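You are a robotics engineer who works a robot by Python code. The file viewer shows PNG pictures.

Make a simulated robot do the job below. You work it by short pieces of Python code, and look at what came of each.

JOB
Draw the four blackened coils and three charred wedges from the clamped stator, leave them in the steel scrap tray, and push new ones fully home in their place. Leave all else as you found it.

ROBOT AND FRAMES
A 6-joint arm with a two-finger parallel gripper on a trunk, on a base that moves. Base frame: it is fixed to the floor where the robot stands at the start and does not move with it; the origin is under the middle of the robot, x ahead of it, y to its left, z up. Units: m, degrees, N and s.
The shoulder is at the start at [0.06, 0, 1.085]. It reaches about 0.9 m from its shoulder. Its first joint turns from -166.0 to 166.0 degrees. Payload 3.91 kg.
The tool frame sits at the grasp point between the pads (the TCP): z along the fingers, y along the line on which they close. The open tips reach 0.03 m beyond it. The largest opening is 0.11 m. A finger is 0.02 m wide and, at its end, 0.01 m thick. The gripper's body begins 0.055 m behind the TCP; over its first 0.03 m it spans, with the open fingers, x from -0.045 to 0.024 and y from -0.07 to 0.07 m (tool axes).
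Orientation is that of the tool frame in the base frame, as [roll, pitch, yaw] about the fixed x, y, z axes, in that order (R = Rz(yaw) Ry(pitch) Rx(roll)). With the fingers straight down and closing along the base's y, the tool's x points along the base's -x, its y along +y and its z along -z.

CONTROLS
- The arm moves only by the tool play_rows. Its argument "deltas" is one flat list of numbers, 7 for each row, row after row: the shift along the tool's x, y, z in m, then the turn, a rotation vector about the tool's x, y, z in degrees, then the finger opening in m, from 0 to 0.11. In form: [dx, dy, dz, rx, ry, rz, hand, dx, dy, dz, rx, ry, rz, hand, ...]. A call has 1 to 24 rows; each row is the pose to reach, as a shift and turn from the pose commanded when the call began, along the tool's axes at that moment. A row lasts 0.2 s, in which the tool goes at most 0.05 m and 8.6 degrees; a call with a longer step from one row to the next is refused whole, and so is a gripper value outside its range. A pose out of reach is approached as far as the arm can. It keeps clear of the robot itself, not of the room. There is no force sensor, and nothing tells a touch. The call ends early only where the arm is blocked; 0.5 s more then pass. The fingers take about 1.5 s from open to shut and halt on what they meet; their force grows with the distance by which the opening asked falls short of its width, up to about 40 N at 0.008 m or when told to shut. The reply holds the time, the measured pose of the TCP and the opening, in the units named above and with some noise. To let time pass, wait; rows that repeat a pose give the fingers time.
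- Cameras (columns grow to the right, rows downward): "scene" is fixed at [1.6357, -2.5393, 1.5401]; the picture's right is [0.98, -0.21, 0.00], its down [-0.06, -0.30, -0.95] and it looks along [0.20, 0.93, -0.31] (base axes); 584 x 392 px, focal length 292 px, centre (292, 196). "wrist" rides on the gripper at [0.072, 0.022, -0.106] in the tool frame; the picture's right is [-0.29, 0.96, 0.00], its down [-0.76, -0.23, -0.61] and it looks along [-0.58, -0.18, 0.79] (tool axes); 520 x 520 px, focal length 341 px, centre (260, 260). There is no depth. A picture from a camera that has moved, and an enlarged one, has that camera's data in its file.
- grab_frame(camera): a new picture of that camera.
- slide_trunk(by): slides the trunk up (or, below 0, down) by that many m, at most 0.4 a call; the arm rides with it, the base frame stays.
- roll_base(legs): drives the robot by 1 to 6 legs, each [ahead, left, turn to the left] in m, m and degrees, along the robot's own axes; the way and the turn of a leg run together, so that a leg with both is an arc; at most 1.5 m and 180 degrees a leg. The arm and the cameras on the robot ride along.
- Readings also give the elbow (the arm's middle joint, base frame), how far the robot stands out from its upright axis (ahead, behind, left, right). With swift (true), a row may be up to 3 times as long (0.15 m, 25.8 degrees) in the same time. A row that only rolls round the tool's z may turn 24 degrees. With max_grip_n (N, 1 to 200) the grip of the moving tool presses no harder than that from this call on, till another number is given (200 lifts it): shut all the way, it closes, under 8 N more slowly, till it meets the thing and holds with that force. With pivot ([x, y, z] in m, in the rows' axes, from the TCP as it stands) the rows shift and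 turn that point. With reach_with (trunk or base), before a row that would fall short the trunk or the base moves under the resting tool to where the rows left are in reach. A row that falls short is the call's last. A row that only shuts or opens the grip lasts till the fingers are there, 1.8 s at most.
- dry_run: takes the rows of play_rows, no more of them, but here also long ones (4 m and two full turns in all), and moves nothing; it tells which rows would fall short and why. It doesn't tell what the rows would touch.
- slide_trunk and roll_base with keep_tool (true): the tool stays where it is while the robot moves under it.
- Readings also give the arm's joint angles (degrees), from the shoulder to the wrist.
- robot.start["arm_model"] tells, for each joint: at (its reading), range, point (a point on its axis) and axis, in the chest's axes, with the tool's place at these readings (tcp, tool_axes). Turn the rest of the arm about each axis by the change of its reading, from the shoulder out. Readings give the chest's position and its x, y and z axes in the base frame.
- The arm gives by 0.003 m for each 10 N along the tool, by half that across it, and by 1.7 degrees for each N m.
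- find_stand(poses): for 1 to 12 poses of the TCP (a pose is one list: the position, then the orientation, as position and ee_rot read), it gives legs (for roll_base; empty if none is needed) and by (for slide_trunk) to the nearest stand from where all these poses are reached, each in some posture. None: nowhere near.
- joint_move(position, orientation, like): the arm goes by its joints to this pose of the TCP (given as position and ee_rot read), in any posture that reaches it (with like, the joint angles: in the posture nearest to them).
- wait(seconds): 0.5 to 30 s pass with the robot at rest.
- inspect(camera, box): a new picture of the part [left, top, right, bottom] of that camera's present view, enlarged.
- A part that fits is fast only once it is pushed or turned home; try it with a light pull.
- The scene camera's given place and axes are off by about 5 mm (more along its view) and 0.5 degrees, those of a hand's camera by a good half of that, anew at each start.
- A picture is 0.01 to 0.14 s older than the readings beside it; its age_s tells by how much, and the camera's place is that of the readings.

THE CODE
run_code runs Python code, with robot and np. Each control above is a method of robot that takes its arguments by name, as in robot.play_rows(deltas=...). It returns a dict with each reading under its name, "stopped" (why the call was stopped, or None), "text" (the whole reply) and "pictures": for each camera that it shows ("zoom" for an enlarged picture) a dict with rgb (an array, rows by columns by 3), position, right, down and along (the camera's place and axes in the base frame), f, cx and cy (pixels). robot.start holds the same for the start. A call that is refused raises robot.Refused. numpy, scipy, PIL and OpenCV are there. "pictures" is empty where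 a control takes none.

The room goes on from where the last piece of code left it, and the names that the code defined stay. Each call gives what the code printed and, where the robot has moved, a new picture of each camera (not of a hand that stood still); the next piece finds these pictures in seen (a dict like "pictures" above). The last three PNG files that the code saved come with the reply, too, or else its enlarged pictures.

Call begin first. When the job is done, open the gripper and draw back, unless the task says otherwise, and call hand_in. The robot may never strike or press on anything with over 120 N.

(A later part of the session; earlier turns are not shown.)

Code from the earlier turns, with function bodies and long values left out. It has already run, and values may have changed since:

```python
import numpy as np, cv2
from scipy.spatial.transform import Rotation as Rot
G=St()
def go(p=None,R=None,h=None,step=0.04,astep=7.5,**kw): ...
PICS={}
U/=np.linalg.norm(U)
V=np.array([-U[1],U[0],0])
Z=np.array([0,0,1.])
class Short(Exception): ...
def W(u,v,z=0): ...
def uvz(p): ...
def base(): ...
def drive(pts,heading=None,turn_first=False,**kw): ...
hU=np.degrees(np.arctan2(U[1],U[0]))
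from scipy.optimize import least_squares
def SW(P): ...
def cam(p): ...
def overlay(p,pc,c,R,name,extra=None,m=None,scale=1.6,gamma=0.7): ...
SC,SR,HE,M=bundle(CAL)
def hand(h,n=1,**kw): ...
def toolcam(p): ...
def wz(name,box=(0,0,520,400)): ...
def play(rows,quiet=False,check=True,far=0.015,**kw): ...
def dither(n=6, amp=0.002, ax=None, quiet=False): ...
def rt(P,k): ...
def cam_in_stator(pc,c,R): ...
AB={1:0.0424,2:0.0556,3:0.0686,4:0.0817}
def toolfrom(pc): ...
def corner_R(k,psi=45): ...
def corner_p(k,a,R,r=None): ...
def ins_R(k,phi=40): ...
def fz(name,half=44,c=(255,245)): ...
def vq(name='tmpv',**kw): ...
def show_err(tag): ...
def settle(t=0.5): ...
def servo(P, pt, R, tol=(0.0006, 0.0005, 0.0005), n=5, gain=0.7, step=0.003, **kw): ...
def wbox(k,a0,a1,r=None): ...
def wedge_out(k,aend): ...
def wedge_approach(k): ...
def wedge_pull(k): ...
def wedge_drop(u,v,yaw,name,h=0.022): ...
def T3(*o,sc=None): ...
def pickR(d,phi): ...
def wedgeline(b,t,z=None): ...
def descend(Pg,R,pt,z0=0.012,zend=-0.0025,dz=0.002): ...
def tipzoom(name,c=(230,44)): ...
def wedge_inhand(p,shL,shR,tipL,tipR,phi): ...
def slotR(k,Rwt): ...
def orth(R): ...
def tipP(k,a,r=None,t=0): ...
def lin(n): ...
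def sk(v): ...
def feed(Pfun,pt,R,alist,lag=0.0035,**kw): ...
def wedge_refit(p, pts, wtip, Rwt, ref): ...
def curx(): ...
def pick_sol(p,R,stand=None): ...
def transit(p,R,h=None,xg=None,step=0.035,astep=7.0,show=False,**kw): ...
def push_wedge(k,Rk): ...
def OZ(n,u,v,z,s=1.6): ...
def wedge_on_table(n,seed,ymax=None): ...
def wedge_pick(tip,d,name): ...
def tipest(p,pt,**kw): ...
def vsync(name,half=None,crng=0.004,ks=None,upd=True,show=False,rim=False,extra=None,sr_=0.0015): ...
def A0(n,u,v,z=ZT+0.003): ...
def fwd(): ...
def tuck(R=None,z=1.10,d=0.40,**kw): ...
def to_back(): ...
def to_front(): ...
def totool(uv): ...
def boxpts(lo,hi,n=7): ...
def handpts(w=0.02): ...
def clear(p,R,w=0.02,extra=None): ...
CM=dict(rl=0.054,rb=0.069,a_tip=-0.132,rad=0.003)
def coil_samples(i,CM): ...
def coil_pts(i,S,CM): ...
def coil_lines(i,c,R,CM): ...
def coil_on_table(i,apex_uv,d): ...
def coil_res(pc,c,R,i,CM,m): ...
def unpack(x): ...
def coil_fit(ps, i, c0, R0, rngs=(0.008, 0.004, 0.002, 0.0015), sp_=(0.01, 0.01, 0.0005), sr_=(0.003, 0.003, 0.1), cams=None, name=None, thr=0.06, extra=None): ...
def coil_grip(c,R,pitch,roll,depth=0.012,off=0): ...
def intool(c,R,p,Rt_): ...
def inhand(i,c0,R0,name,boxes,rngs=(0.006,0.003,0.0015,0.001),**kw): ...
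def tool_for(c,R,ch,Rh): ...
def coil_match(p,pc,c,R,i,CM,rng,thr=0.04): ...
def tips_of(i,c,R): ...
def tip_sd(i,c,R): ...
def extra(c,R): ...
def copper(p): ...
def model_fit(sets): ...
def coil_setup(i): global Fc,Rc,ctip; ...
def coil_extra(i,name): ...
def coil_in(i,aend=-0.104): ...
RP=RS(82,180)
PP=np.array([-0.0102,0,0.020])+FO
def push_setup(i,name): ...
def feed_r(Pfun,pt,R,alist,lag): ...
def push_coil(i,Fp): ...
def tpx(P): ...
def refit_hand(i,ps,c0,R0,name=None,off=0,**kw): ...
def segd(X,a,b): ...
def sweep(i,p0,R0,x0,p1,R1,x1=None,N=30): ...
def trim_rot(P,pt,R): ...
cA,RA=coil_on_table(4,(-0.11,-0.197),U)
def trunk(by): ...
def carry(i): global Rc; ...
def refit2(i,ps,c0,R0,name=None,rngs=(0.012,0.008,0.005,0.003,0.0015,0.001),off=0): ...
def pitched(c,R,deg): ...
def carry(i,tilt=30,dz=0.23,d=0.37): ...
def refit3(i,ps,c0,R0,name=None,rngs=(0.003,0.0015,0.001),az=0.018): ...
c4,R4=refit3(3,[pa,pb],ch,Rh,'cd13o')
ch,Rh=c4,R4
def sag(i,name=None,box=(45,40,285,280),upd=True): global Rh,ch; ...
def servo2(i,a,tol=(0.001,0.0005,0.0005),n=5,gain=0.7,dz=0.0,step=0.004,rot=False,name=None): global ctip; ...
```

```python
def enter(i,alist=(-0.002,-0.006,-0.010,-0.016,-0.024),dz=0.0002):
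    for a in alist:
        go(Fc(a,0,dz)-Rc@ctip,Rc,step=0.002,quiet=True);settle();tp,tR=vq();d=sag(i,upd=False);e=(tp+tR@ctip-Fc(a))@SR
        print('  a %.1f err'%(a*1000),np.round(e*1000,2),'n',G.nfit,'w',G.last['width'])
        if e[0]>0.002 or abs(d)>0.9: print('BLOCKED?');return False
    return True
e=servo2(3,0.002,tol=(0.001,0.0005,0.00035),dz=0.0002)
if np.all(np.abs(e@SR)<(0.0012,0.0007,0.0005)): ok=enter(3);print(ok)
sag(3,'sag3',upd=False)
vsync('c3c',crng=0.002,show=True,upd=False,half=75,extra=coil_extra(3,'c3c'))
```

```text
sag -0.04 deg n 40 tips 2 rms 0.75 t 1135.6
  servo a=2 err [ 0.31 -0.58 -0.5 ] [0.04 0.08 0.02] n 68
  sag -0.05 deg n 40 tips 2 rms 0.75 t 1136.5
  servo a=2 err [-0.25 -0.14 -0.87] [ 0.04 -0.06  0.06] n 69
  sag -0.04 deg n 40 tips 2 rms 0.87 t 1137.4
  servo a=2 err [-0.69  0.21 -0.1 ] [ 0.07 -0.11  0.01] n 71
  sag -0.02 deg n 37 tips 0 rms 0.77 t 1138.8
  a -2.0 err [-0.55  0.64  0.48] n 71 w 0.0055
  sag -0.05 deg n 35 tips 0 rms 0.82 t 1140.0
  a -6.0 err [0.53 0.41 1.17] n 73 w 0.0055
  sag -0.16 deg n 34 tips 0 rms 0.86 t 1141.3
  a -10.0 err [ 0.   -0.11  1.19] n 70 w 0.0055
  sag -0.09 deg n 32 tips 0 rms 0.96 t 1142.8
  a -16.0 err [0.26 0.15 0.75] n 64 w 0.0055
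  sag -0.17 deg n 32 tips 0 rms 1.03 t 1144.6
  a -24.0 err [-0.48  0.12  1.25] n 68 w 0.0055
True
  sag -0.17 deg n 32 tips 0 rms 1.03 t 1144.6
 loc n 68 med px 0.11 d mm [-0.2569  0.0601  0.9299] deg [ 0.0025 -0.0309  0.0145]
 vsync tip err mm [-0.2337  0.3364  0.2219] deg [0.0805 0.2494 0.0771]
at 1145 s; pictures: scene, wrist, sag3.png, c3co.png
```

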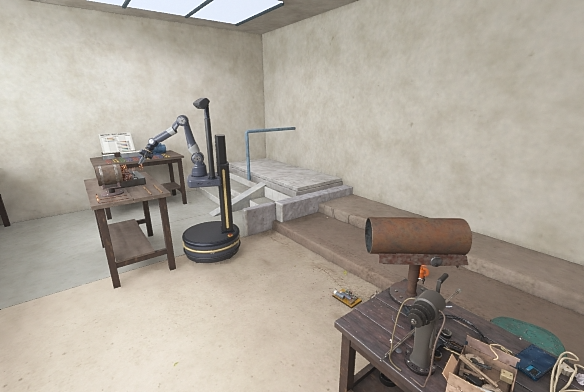

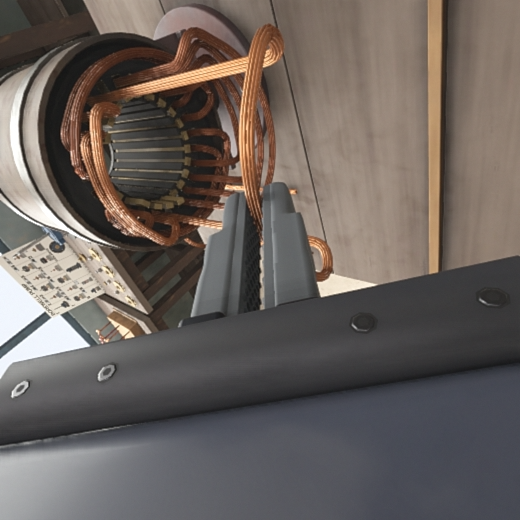

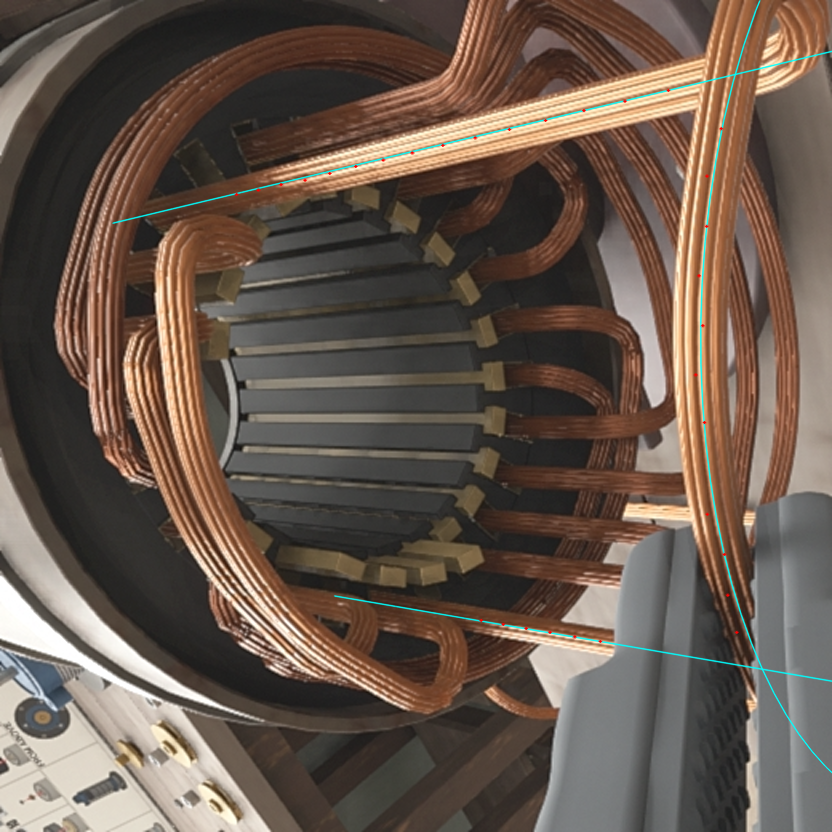

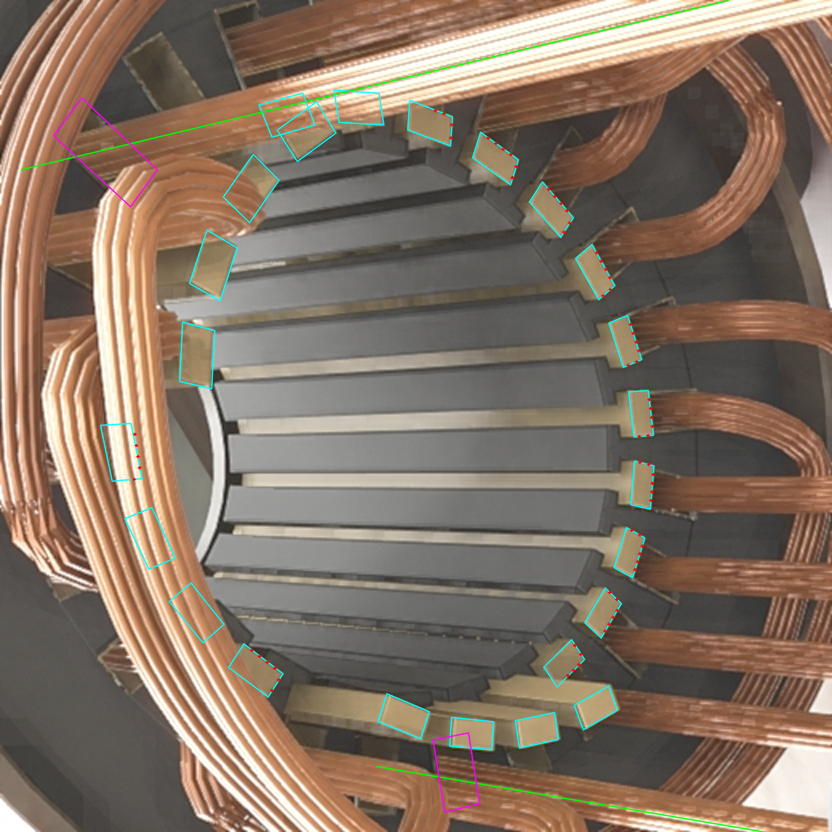

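```python
def coil_in(i,aend=-0.100):
    ok=feed(Fc,ctip,Rc,[-0.034,-0.046,-0.06,-0.075,-0.088,aend],lag=0.003)
    if not ok: return False
    hand(0.018,2,quiet=True);go(G.p-Rc[:,2]*0.035,step=0.008,quiet=True);go(G.p+SR[:,0]*0.05+Z*0.02,quiet=True)
    return True
def push_setup(i,name):
    Fp=lambda a:SW([a+0.003,0,CM['rb']])
    clear(Fp(AB[i]-0.004)-RP@PP,RP,0.0)
    transit(Fp(AB[i]+0.08)+Z*0.03-RP@PP,RP,0.0,show=True,quiet=True)
    go(Fp(AB[i]+0.05)-RP@PP,RP,quiet=True);settle()
    vsync(name,crng=0.005,show=True,half=100,extra=lambda c,R:coil_lines(i,c+R[:,0]*(AB[i]+0.035),R,CM));return Fp
if coil_in(3):
    Fp=push_setup(3,'c3e')
```

```text
a -34.0 err [0.17 0.9  0.33] [0.07 0.23 0.02] w 0.0055
  a -46.0 err [ 0.25 -0.08  0.64] [0.06 0.19 0.01] w 0.0055
  a -60.0 err [0.15 0.1  1.14] [ 0.13  0.19 -0.05] w 0.0055
  a -75.0 err [-0.06  0.38  1.04] [0.04 0.26 0.09] w 0.0055
  a -88.0 err [0.81 0.61 1.66] [-0.    0.47  0.1 ] w 0.0055
  a -100.0 err [ 1.08 -0.16 -0.33] [0.21 0.12 0.14] w 0.0055
   body {'house': 74, 'side': 76, 'low': 158, 'tray': 256, 'table': 308}
   cam {'house': 174, 'side': 159, 'low': 213, 'tray': 310, 'table': 337}
   wrist {'house': 118, 'side': 122, 'low': 218, 'tray': 310, 'table': 350}
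   fing {'house': 63, 'side': 36, 'low': 59, 'tray': 210, 'table': 226}
transit [   3.   17.   94.   24.   37. -129.] -> [ -2.  32.  68.   3.  72. -20.] 14 max tool z up -0.8218250685367391
 loc n 15 med px 0.09 d mm [ 0.6077 -0.2888  0.2354] deg [-0.0144 -0.0124 -0.0092]
 vsync tip err mm [-0.9745 -1.8478 -0.6045] deg [0.319  0.2936 0.1426]
at 1165 s; pictures: scene, wrist, c3eo.png
```

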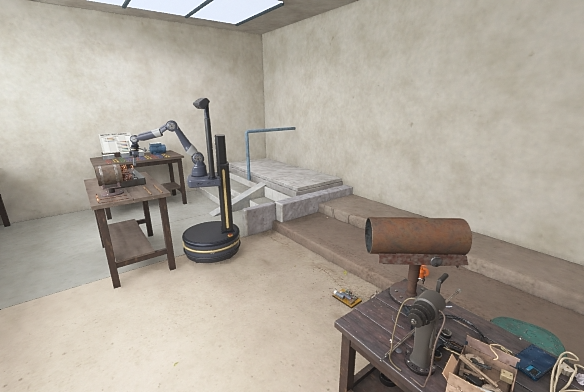

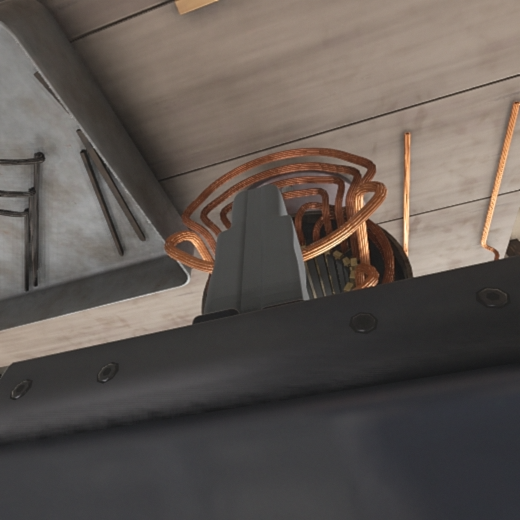

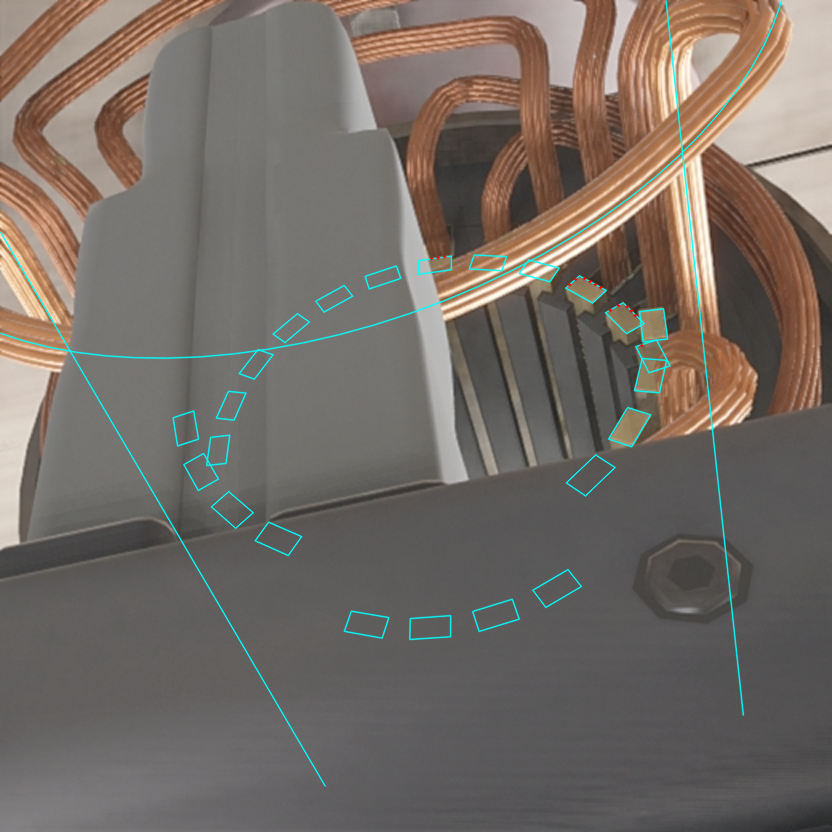

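```python
push_coil(3,Fp)
settle();vsync('c3f',crng=0.004,show=True,upd=False,half=120,extra=lambda c,R:coil_lines(3,c+R[:,0]*AB[3],R,CM)+coil_lines(2,c+R[:,0]*AB[2],R,CM))
```

```text
a 98.6 vis [3.86 1.04 1.07] n 8 read [1.24 3.61 0.99] -> at 102.5
  a 88.6 vis [0.68 1.61 1.05] n 19 read [0.73 3.48 1.14] -> at 89.3
  a 80.6 vis [0.67 1.25 0.5 ] n 25 read [ 1.24  2.95 -0.9 ] -> at 81.3
  a 75.6 vis [0.93 0.89 0.75] n 27 read [1.56 3.52 1.18] -> at 76.5
  a 72.6 vis [0.27 1.43 0.47] n 25 read [0.79 3.92 0.76] -> at 72.9
  a 70.6 vis [0.59 0.57 0.26] n 25 read [ 0.31  1.87 -0.65] -> at 71.2
  a 68.6 vis [0.73 0.9  0.23] n 25 read [0.52 2.15 1.07] -> at 69.3
  a 67.1 vis [0.49 1.22 0.16] n 26 read [0.09 3.38 1.13] -> at 67.6
  a 65.6 vis [2.36 1.66 0.54] n 26 read [1.75 3.57 1.31] -> at 68.0
  a 64.1 vis [3.57 1.64 0.46] n 25 read [3.16 3.68 1.24] -> at 67.7
  a 62.6 vis [4.82 1.6  0.27] n 22 read [4.59 3.63 1.29] -> at 67.4
LAG
 loc n 31 med px 0.06 d mm [-0.182   0.3068  0.1187] deg [-0.0211 -0.0114 -0.0099]
 vsync tip err mm [0.9745 2.8706 0.1697] deg [-0.2964  0.0736 -0.3691]
at 1182 s; pictures: scene, wrist, c3fo.png
```

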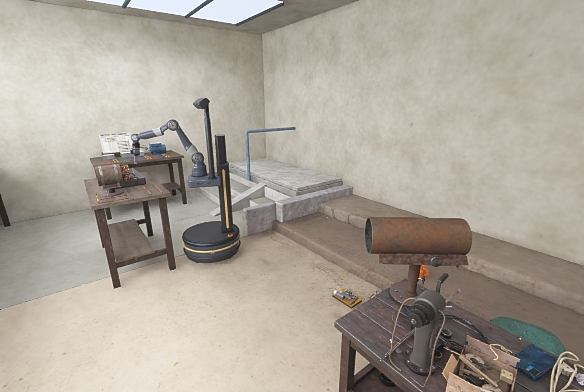

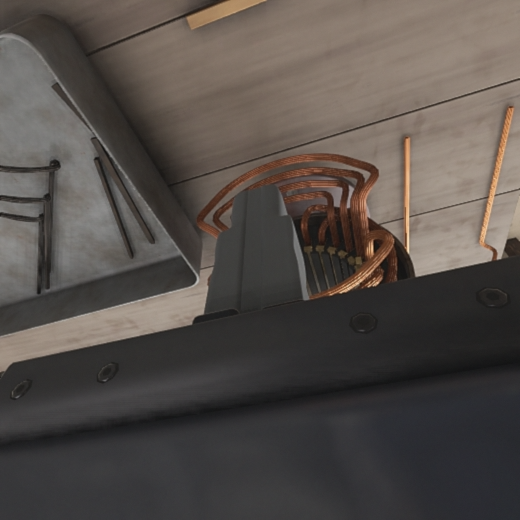

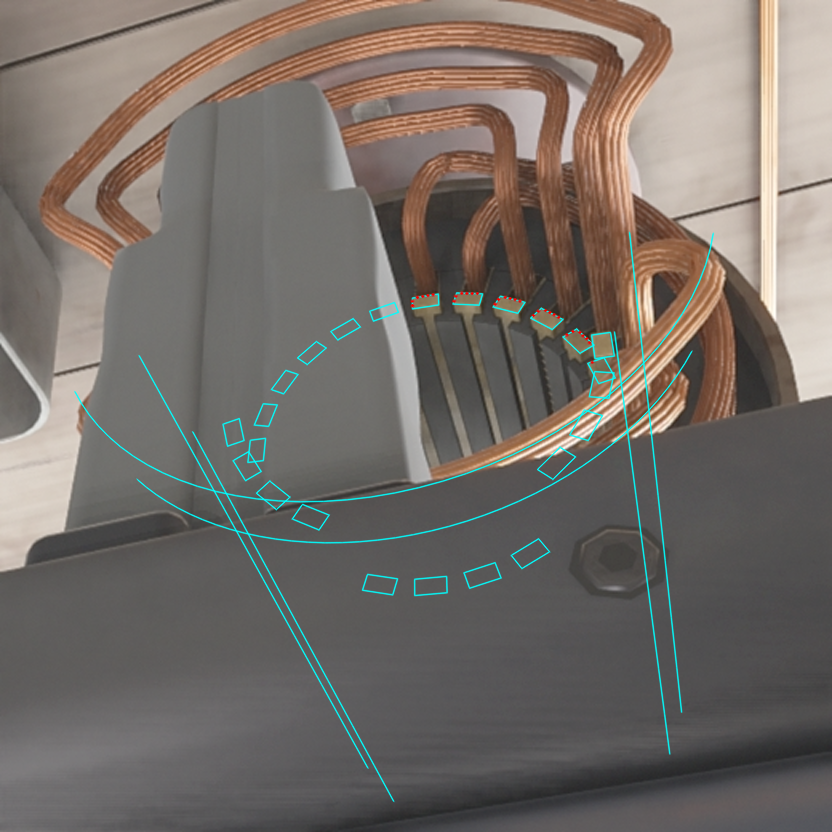

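```python
b=base();go(G.p+U*0.08,quiet=True);go(np.array([b[0],b[1],1.20])+fwd()*0.36,quiet=True)
trunk(-0.17);print(G.last['chest position'])
pg,Rg=coil_grip(cA,RA,60,90,depth=0.012,off=0)
for st in [(-0.62,-0.2,0,0.866),(-0.66,-0.2,0,0.866),(-0.70,-0.2,0,0.866)]:
    try: print('   ',st,np.round(pick_sol(pg,Rg,st)))
    except Short as e: print('   ',st,e)
drive([W(0.80,-0.74)],hU+90);drive([W(0.1,-0.74),W(-0.62,-0.74)],hU);drive([W(-0.64,-0.2)])
```

```text
t 1187.2 pos [1.038, 0.3823, 1.0318] rot [179.8, 8.3, 24.1] w 0.0002 J [4.6, -5.0, 0.0, 89.1, 4.0, 88.8, -25.1] stop None
[1.3978, 0.3949, 0.868]
    (-0.62, -0.2, 0, 0.866) [  1.  15. 104.   1.  32. -92.]
    (-0.66, -0.2, 0, 0.866) [  1.  20.  97.   1.  33. -92.]
    (-0.7, -0.2, 0, 0.866) [  1.  26.  89.   1.  35. -91.]
t 1193.2 pos [1.4799, 0.2186, 1.0294] rot [179.7, 8.3, -43.6] w 0.0002 J [3.8, -5.7, 0.0, 89.5, 3.7, 88.8, -24.3] stop None
 base [1.6244, -0.106, 115.6] [ 0.799  -0.7318  0.    ]
t 1204.4 pos [0.6759, -0.573, 1.0298] rot [179.7, 8.3, -136.3] w 0.0002 J [3.8, -5.7, 0.0, 89.5, 3.7, 88.8, -24.3] stop None
 base [0.3454, -0.7087, 23.1] [-0.6148 -0.7463  0.    ]
t 1207.9 pos [0.4188, -0.0794, 1.0317] rot [179.8, 8.3, -135.7] w 0.0002 J [2.2, -5.8, 0.0, 89.5, 3.1, 88.7, -22.8] stop None
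 base [0.0849, -0.2191, 23.7] [-0.6474 -0.1927  0.    ]
at 1208 s; pictures: scene, wrist
```

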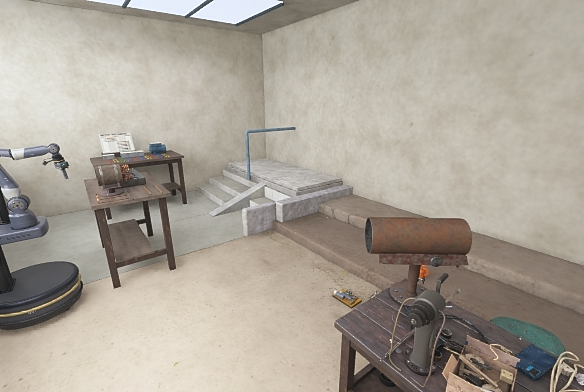

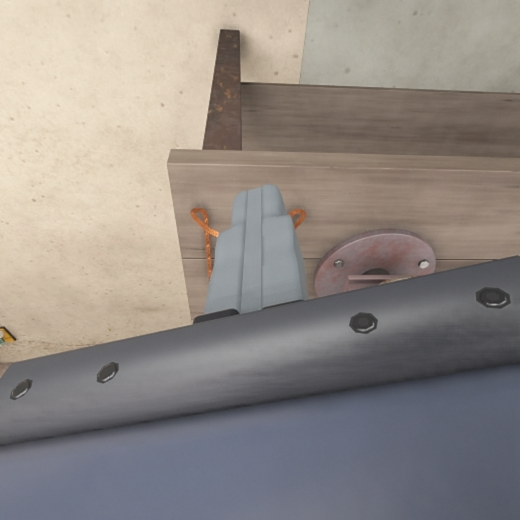

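```python
pg,Rg=coil_grip(cA,RA,60,90,depth=0.012,off=0)
p1=pg-Rg[:,2]*0.08+Z*0.02;clear(p1,Rg,0.022);print(np.round(pick_sol(p1,Rg)),np.round(uvz(G.p),3),np.round(uvz(p1),3))
transit(p1+Z*0.04-U*0.06,Rg,0.022,show=True,quiet=True)
go(p1,Rg,quiet=True);settle();dither(4,ax=Z)
p=wz('ca1',[60,0,380,320]);overlay(p,cam(p),None,None,'ca1o',coil_lines(4,cA,RA,CM),gamma=0.9)
```

```text
body {'house': 88, 'side': 232, 'low': 247, 'tray': 360, 'table': 182}
   cam {'house': 214, 'side': 350, 'low': 360, 'tray': 475, 'table': 230}
   wrist {'house': 142, 'side': 294, 'low': 312, 'tray': 399, 'table': 236}
   fing {'house': 99, 'side': 237, 'low': 237, 'tray': 350, 'table': 133}
[ -0.   6.  98.   0.  47. -91.] [-0.286 -0.205  1.032] [-0.159 -0.197  0.95 ]
transit [  2.  -6.  90.   3.  89. -23.] -> [ -0.  -6. 101.   0.  55. -91.] 11 max tool z up -0.8660254037844386
 trim [-1.8477  1.8335 -1.5858] [0.2988 0.4009 0.3579] sd [0.4493 0.554  0.6139]
at 1215 s; pictures: scene, wrist, ca1o.png
```

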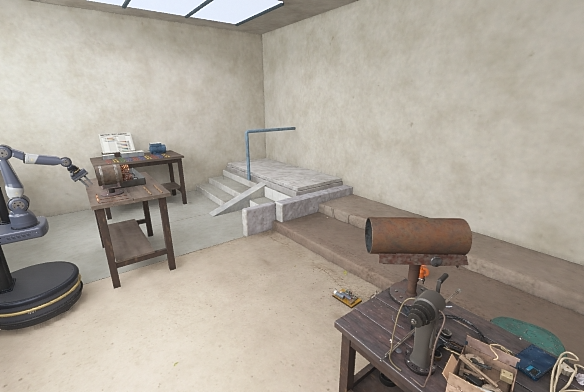

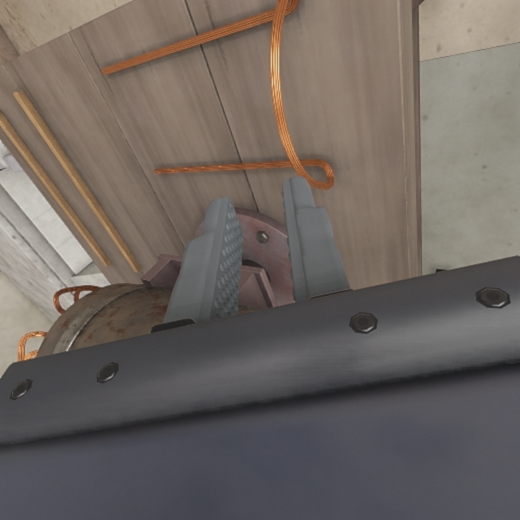

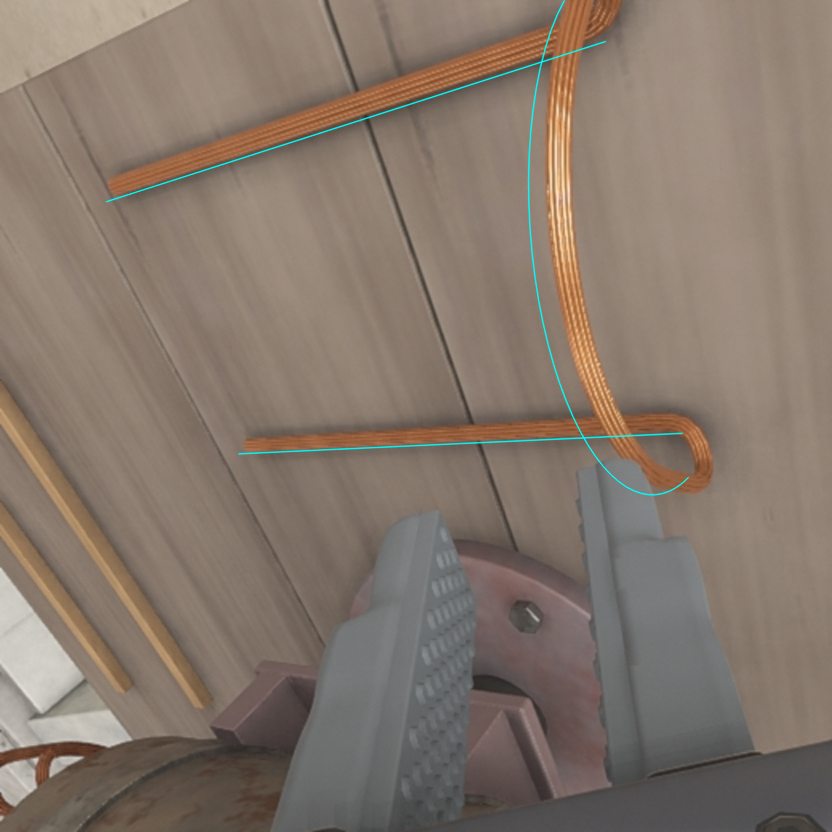

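```python
cA,RA=coil_fit([PICS['ca1']],4,cA-U*0.007-V*0.004,RA,name='ca2o')
pg,Rg=coil_grip(cA,RA,60,90,depth=0.012,off=0)
go(pg-Rg[:,2]*0.04,Rg,quiet=True);settle();dither(4,ax=Z)
p=wz('ca3',[40,0,340,300])
cA,RA=coil_fit([p],4,cA,RA,name='ca3o')
for off in(-12,0,8):
    pg,Rg=coil_grip(cA,RA,60,90,depth=0.012,off=off);print(off,np.round(uvz(pg),4));clear(pg,Rg,0.022)
```

```text
coil n [71] tips [2] rms 0.41 d [ 2.19  0.18 -0.08] [0.05 0.03 0.1 ]
 trim [-0.3331 -0.5662  1.2454] [-0.1531 -0.2215 -0.2455] sd [0.255  0.3905 0.5117]
 coil n [57] tips [2] rms 0.41 d [ 1.11  0.34 -0.36] [ 0.07 -0.05 -0.01]
-12 [-0.1296 -0.2193  0.858 ]
   body {'house': 97, 'side': 214, 'low': 214, 'tray': 351, 'table': 85}
   cam {'house': 221, 'side': 341, 'low': 341, 'tray': 465, 'table': 117}
   wrist {'house': 134, 'side': 274, 'low': 275, 'tray': 385, 'table': 141}
   fing {'house': 128, 'side': 234, 'low': 234, 'tray': 347, 'table': 40}
0 [-0.1296 -0.2018  0.8599]
   body {'house': 62, 'side': 198, 'low': 198, 'tray': 316, 'table': 92}
   cam {'house': 191, 'side': 321, 'low': 321, 'tray': 438, 'table': 140}
   wrist {'house': 104, 'side': 257, 'low': 258, 'tray': 352, 'table': 146}
   fing {'house': 104, 'side': 223, 'low': 223, 'tray': 333, 'table': 43}
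8 [-0.1297 -0.1901  0.8592]
   body {'house': 41, 'side': 191, 'low': 191, 'tray': 293, 'table': 85}
   cam {'house': 170, 'side': 308, 'low': 308, 'tray': 419, 'table': 147}
   wrist {'house': 87, 'side': 247, 'low': 248, 'tray': 329, 'table': 144}
   fing {'house': 87, 'side': 217, 'low': 217, 'tray': 320, 'table': 41}
at 1219 s; pictures: scene, wrist, ca2o0.png, ca3o0.png
```

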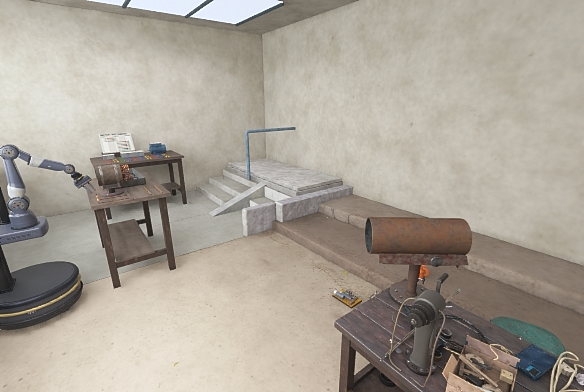

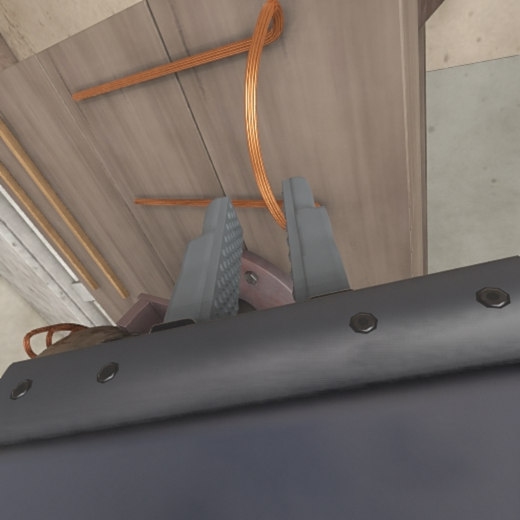

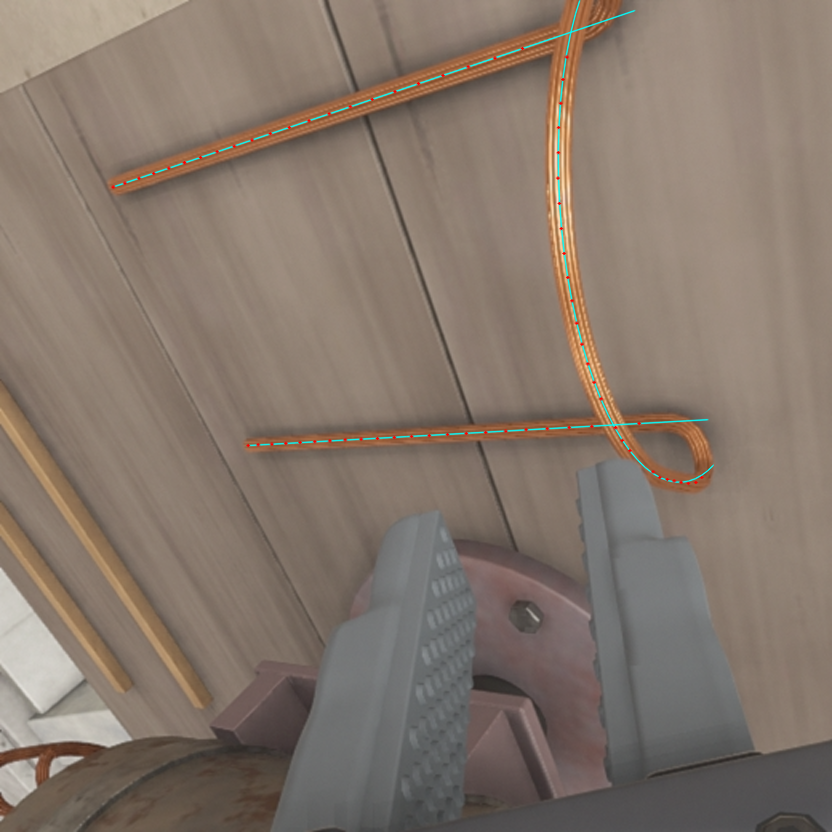

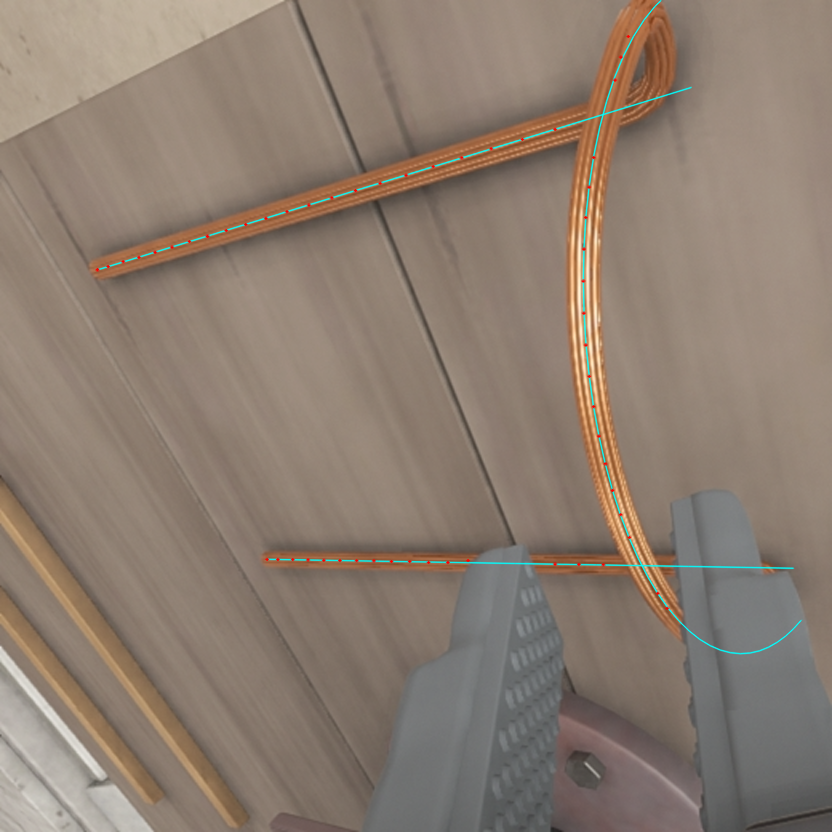

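```python
pg,Rg=coil_grip(cA,RA,60,90,depth=0.012,off=0)
go(pg-Rg[:,2]*0.018,Rg,step=0.012,quiet=True);go(pg,Rg,step=0.006,quiet=True);settle()
hand(0.0,2,max_grip_n=200);settle()
ch0,Rh0=intool(cA,RA,pg,Rg)
pa=wz('ca4',[30,0,340,310]);ch,Rh=refit_hand(4,[pa],ch0,Rh0,'ca4o');print('apex',np.round((ch+Rh[:,2]*CM['rb'])*1000,2))
go(G.p+Z*0.025,step=0.002,quiet=True);settle()
pa=wz('ca5',[30,0,340,310]);c1,R1=refit2(4,[pa],ch,Rh,'ca5o')
settle(3)
pa=wz('ca6',[30,0,340,310]);c1,R1=refit2(4,[pa],c1,R1);print(G.last['width'])
```

```text
t 1222.1 pos [0.5596, -0.0113, 0.8595] rot [-149.8, 0.0, -65.1] w 0.0056 J [-1.1, 16.0, 0.0, 103.0, -0.8, 30.8, -89.7] stop None
  err mm [ 0.34    0.0549 -0.4469] deg [ 0.1195 -0.2176  0.1612]
  extra0 [np.float64(-3.144186300207963e-14)]
 coil n [57] tips [2] rms 0.54 d [0.7  0.43 1.68] [ 0.16 -0.18 -0.47]
  tips [[-51.89, -157.76, 179.22], [55.38, -157.15, 178.51]] sd [0.18 0.09 0.19]
apex [-0.22 -0.97 16.11]
 coil n [57] tips [2] rms 0.53 d [ 0.03 -0.03 -0.03] [ 0.02 -0.06 -0.06]
  tips [[-51.69, -157.63, 179.49], [55.58, -156.95, 178.69]] apex [-0.3 -1.  16.2] rot vs first [ 0.18 -0.24 -0.53]
 coil n [56] tips [2] rms 0.54 d [ 0.05 -0.01 -0.01] [-0.02 -0.04 -0.02]
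  tips [[-51.61, -157.53, 179.61], [55.66, -156.79, 178.82]] apex [-0.3 -1.  16.2] rot vs first [ 0.17 -0.29 -0.55]
0.0056
at 1229 s; pictures: scene, wrist, ca4o0.png, ca5o0.png
```

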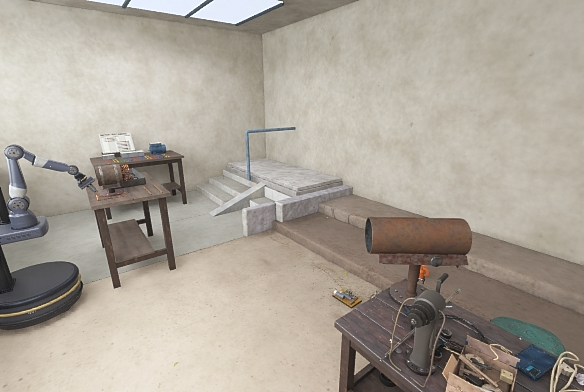

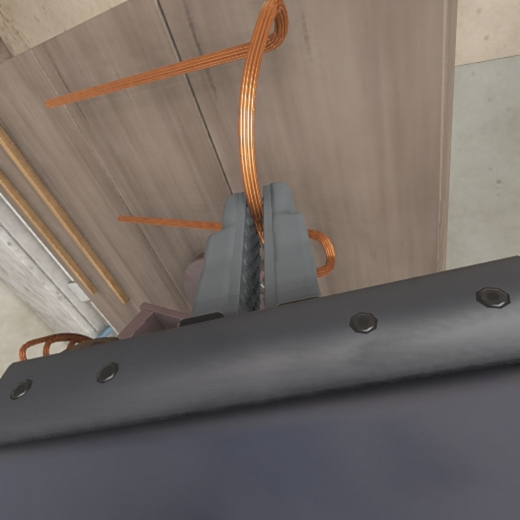

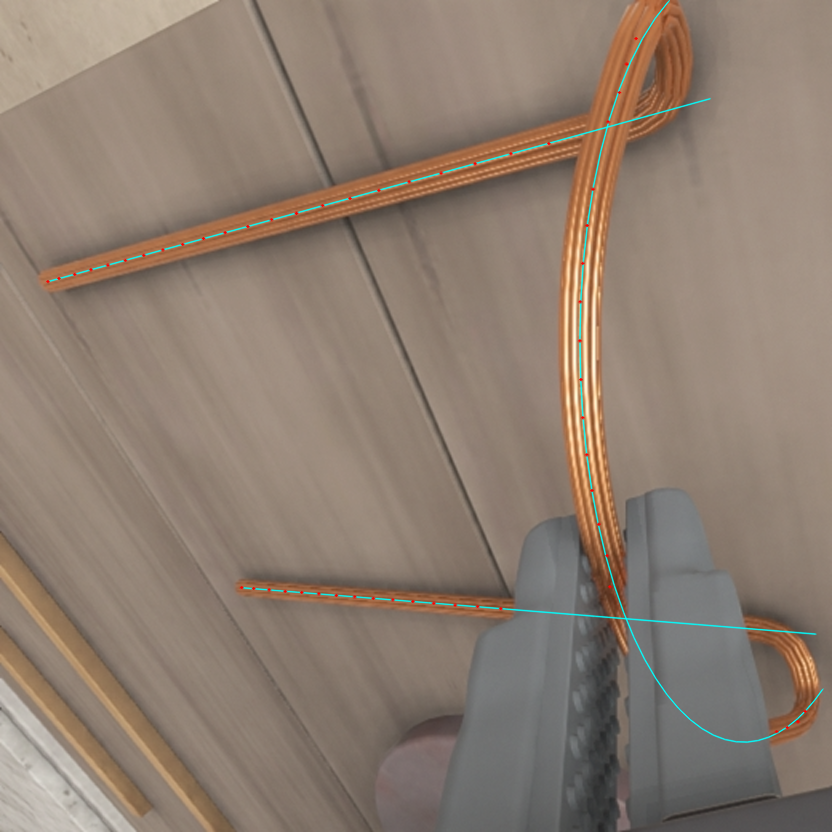

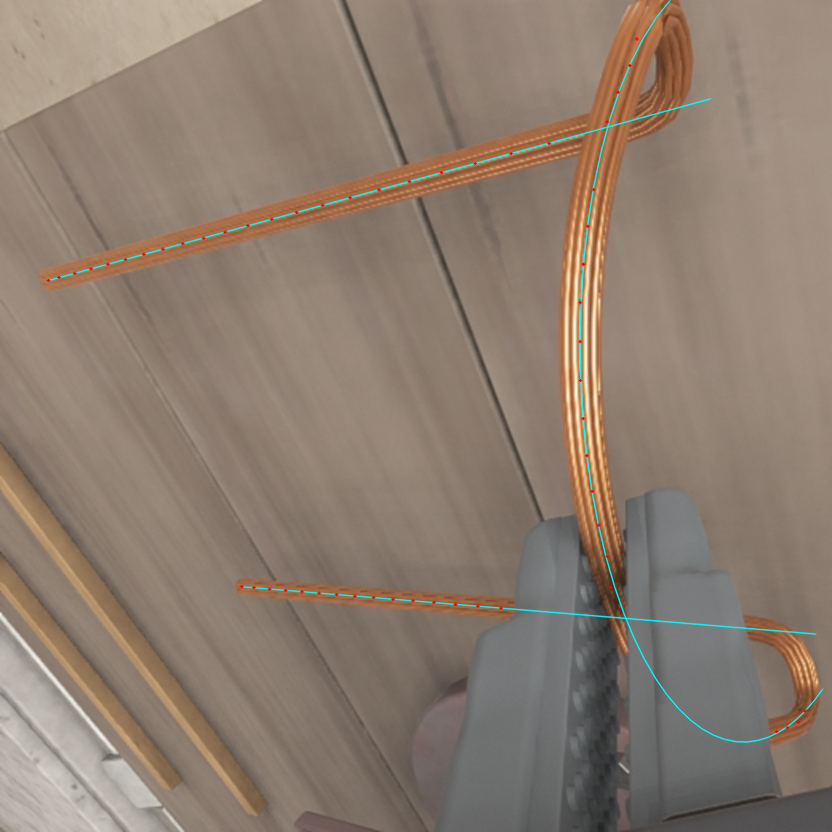

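```python
ch,Rh=c1,R1
def smooth(p,R,n):
    p0,R0=G.p.copy(),G.R.copy();rv=Rot.from_matrix(R@R0.T).as_rotvec();ss=(1-np.cos(np.pi*np.arange(1,n+1)/n))/2
    return play([(p0+(p-p0)*s,Rot.from_rotvec(rv*s).as_matrix()@R0,G.hand) for s in ss],quiet=True)
go(G.p+Z*0.02,step=0.004,quiet=True)
pc_,Rcar=carry(4,32)
smooth(pc_,Rcar,24);settle()
pa=wz('ca7',[30,0,340,310]);c1,R1=refit2(4,[pa],ch,Rh)
if np.degrees(Rot.from_matrix(Rh.T@R1).magnitude())<3:
    drive([W(-0.64,-0.74)],hU+90)
    drive([W(0.1,-0.74),W(0.81,-0.74)],hU+160)
    pa=wz('ca8',[30,0,340,310]);pb=wz('ca9',[35,60,215,240]);c1,R1=refit2(4,[pa,pb],c1,R1,'ca8o')
```

```text
min base,upper,fore,stator,above tray rim,-e,J5,J6 [ 330.  292.  215.   60.  -13.   -0. -109.  -92.] end [ -0.   3.  69.   0. 109. -90.]
  tips z 0.916 ahead 0.523
 coil n [59] tips [2] rms 0.66 d [-0.25 -0.06 -0.25] [-0.11  0.07 -0.05]
  tips [[-51.46, -157.84, 179.65], [55.81, -156.92, 178.98]] apex [-0.2 -1.  16.5] rot vs first [ 0.06 -0.21 -0.6 ]
t 1242.9 pos [0.1487, -0.3763, 1.099] rot [178.9, 0.3, 26.3] w 0.0056 J [-0.5, 2.4, 0.0, 70.3, 0.3, 108.5, -89.8] stop None
 base [0.3162, -0.7094, 115.9] [-0.6416 -0.7348  0.    ]
t 1253.3 pos [1.2509, -0.1586, 1.0984] rot [178.8, 0.3, 96.9] w 0.0056 J [-0.5, 2.4, 0.0, 70.3, 0.3, 108.5, -89.8] stop None
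 base [1.6176, -0.1109, -173.3] [ 0.7908 -0.7334  0.    ]
 coil n [52, 30] tips [2, 2] rms 0.38 d [-0.38 -0.12 -0.06] [-0.04  0.19 -0.01]
  tips [[-51.52, -158.51, 179.24], [55.75, -157.53, 178.62]] apex [-0.3 -1.1 16.6] rot vs first [ 0.03 -0.03 -0.62]
at 1253 s; pictures: scene, wrist, ca8o0.png, ca8o1.png
```

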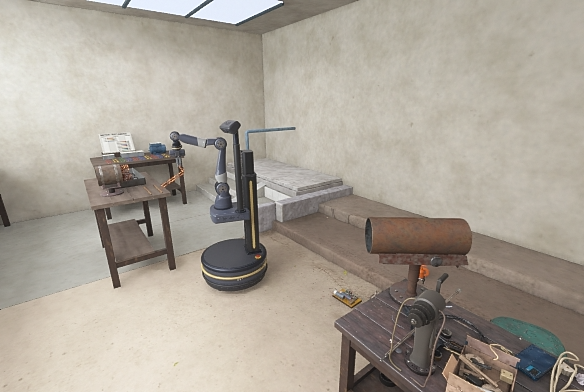

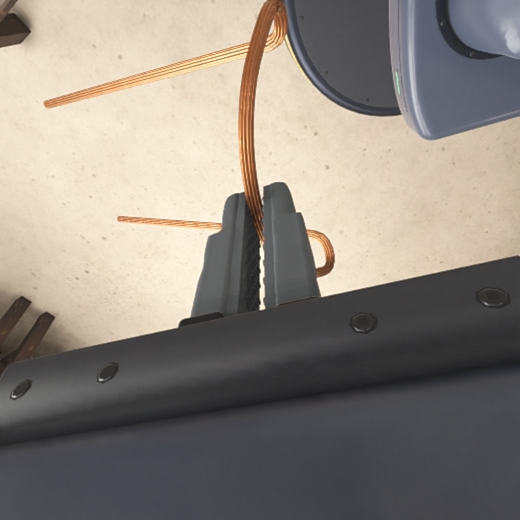

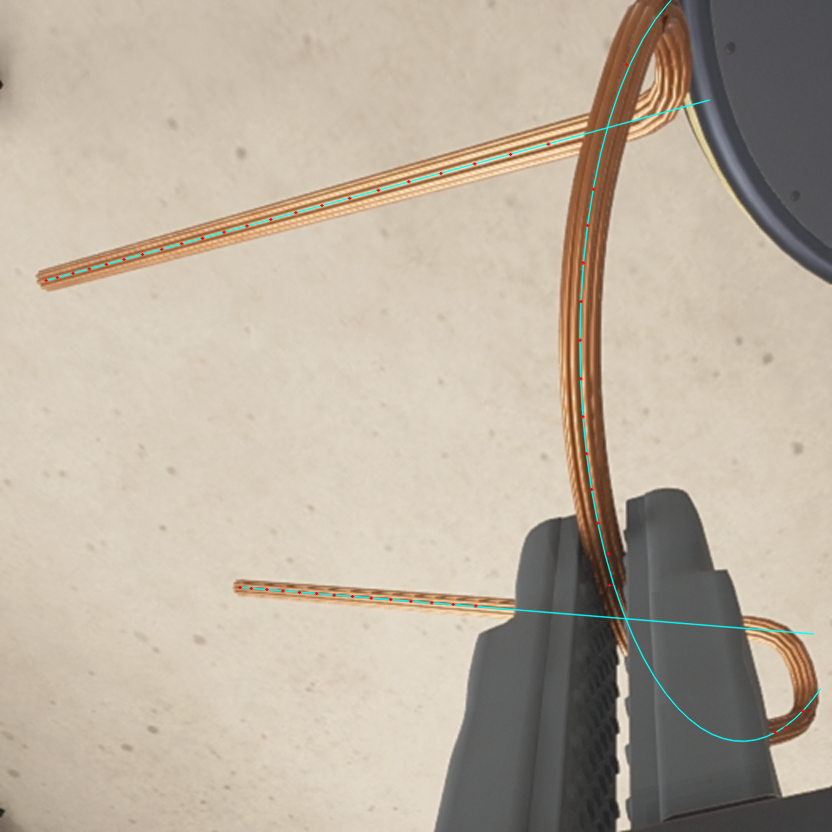

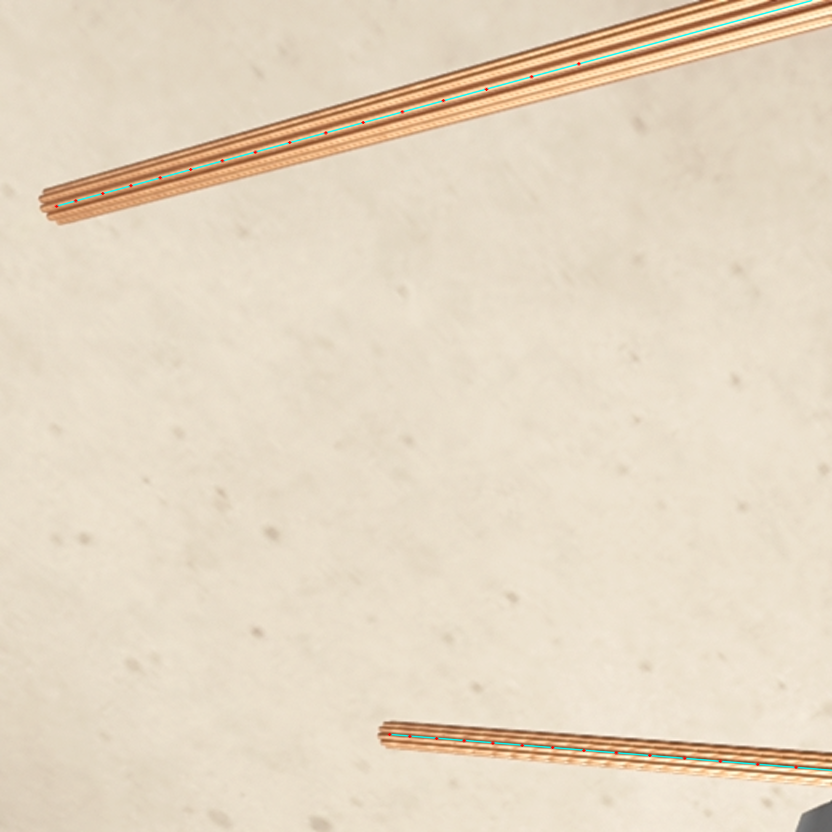

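```python
ch,Rh=c1,R1
drive([W(0.80,-0.4),W(0.81,-0.165)])
coil_setup(4)
for a in (0.13,0.03,-0.10):
    p=Fc(a)-Rc@ctip;print(a,np.round(uvz(p),3),np.round(pick_sol(p,Rc)))
clear(p,Rc,0.018)
pT=Fc(0.135,0,0.0)-Rc@ctip
sweep(4,G.p,G.R,curx(),pT,Rc);print(np.round(uvz(G.p),3),np.round(uvz(pT),3))
smooth(pT,Rc,24);settle();dither(4,amp=0.001,ax=U)
sag(4,'sag4',box=(30,30,280,280))
vsync('c4a',crng=0.006,show=True,extra=coil_extra(4,'c4a'))
```

```text
t 1256.9 pos [1.0365, 0.3658, 1.0998] rot [178.7, 0.2, 96.6] w 0.0056 J [0.3, 3.1, 0.0, 69.9, 0.5, 108.4, -90.6] stop None
 base [1.4027, 0.4123, -173.8] [ 0.8136 -0.1683  0.    ]
0.13 [ 0.444 -0.01   1.031] [  17.   -6.   94.   19.   68. -130.]
0.03 [ 0.344 -0.01   1.032] [   8.    7.   82.   15.   65. -120.]
-0.1 [ 0.214 -0.009  1.033] [   1.   26.   58.   11.   67. -112.]
   body {'house': 120, 'side': 112, 'low': 157, 'tray': 233, 'table': 264}
   cam {'house': 194, 'side': 177, 'low': 209, 'tray': 254, 'table': 312}
   wrist {'house': 173, 'side': 162, 'low': 211, 'tray': 285, 'table': 319}
   fing {'house': 92, 'side': 65, 'low': 64, 'tray': 202, 'table': 217}
  min base,upper,fore,stator,above tray rim,-e,J5,J6 [ 333.  294.  216.   48.   76.   -0. -109. -130.] end [  18.   -7.   95.   20.   69. -130.]
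[ 0.461 -0.058  1.1  ] [ 0.449 -0.01   1.031]
 trim [-1.3099  6.6117 -0.526 ] [ 0.1752  0.0055 -0.2234] sd [0.5187 0.4959 0.1581]
  sag 0.04 deg n 44 tips 1 rms 0.69 t 1265.2
 loc n 74 med px 0.10 d mm [-0.3556 -0.4563  0.6722] deg [-0.0326 -0.0177  0.0374]
 vsync tip err mm [ 1.0826 -0.6893 -1.02  ] deg [-0.0364  0.1785  0.0947]
at 1265 s; pictures: scene, wrist, sag4.png, c4ao.png
```

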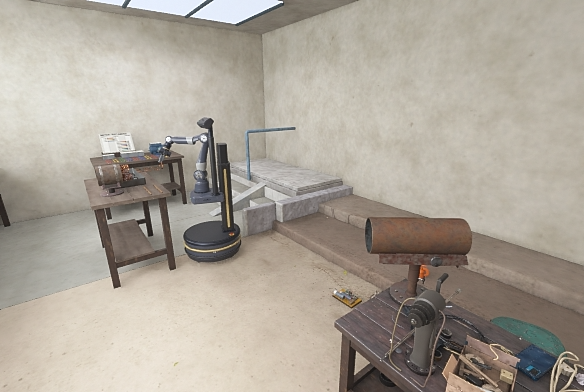

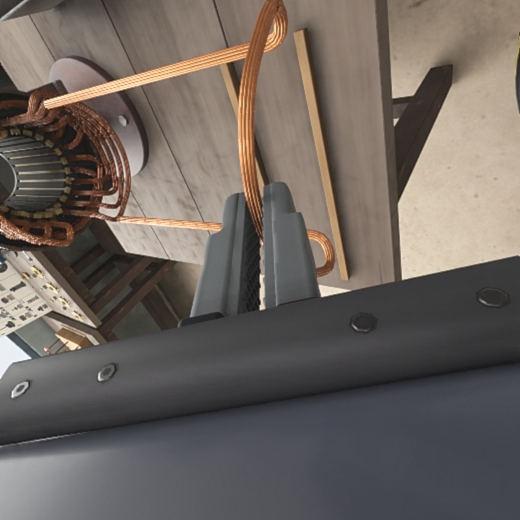

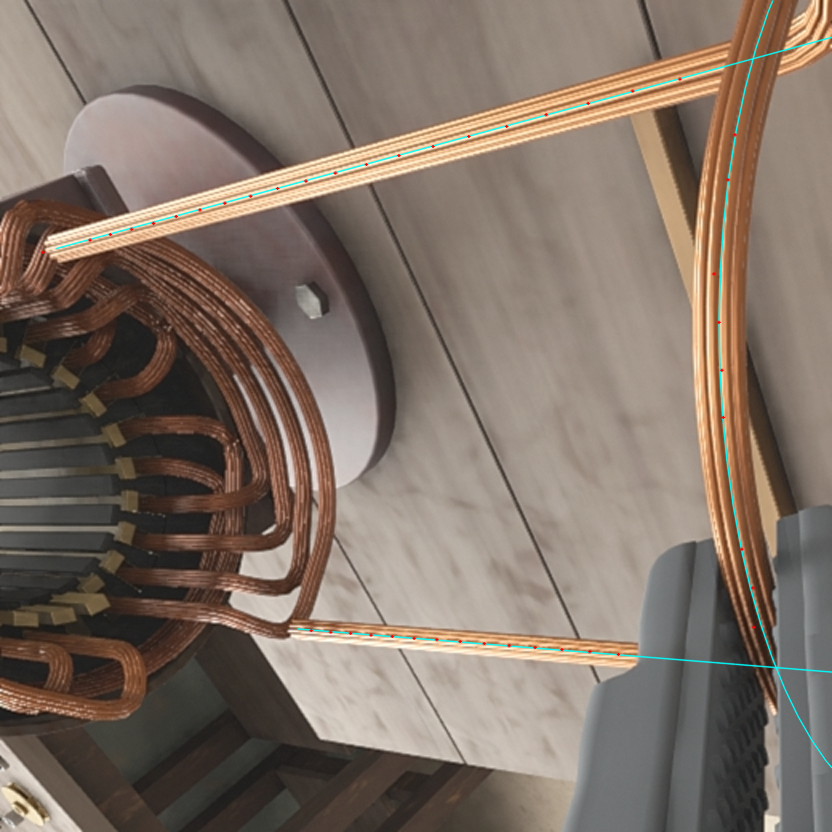

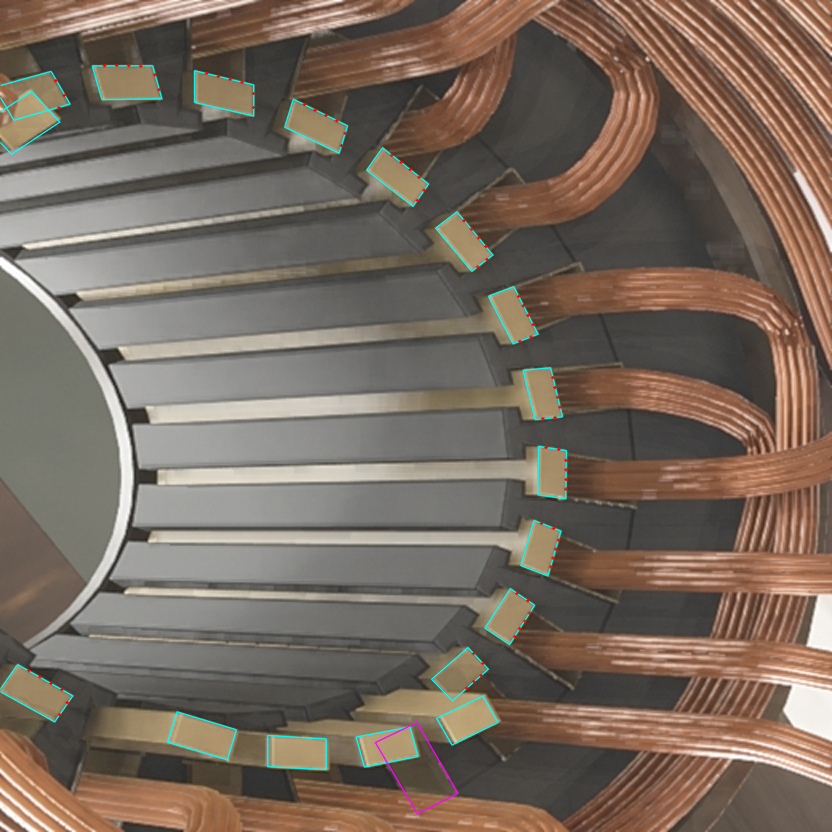

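```python
sag.__defaults__=(None,(30,30,280,280),True)
servo2(4,0.105,tol=(0.002,0.001,0.001),rot=True)
servo2(4,0.075,tol=(0.002,0.001,0.001))
servo2(4,0.04,tol=(0.002,0.001,0.001))
servo2(4,0.010,tol=(0.001,0.0006,0.0006),name='sag5')
vsync('c4b',crng=0.002,show=True,upd=False,half=80,extra=coil_extra(4,'c4b'))
```

```text
sag -0.05 deg n 46 tips 2 rms 0.62 t 1267.6
  servo a=105 err [-0.15  0.28  0.38] [ 0.17  0.15 -0.21] n 82
  sag -0.03 deg n 47 tips 2 rms 0.50 t 1270.1
  servo a=75 err [-1.23  0.12  0.61] [ 0.16  0.07 -0.18] n 78
  sag -0.02 deg n 46 tips 1 rms 0.48 t 1272.7
  servo a=40 err [-0.32  0.48  0.99] [ 0.17  0.06 -0.14] n 72
  sag -0.06 deg n 39 tips 0 rms 0.53 t 1275.1
  servo a=10 err [-0.73  0.96  0.42] [ 0.17  0.3  -0.21] n 73
  sag -0.01 deg n 40 tips 1 rms 0.52 t 1276.0
  servo a=10 err [-0.12 -0.13 -0.57] [ 0.22  0.67 -0.28] n 73
 loc n 68 med px 0.09 d mm [-0.4762  0.8459  0.2431] deg [-0.0301 -0.0289 -0.011 ]
 vsync tip err mm [-0.1414 -0.9525 -0.7839] deg [ 0.1691  0.1675 -0.22  ]
at 1276 s; pictures: scene, wrist, sag5.png, c4bo.png
```

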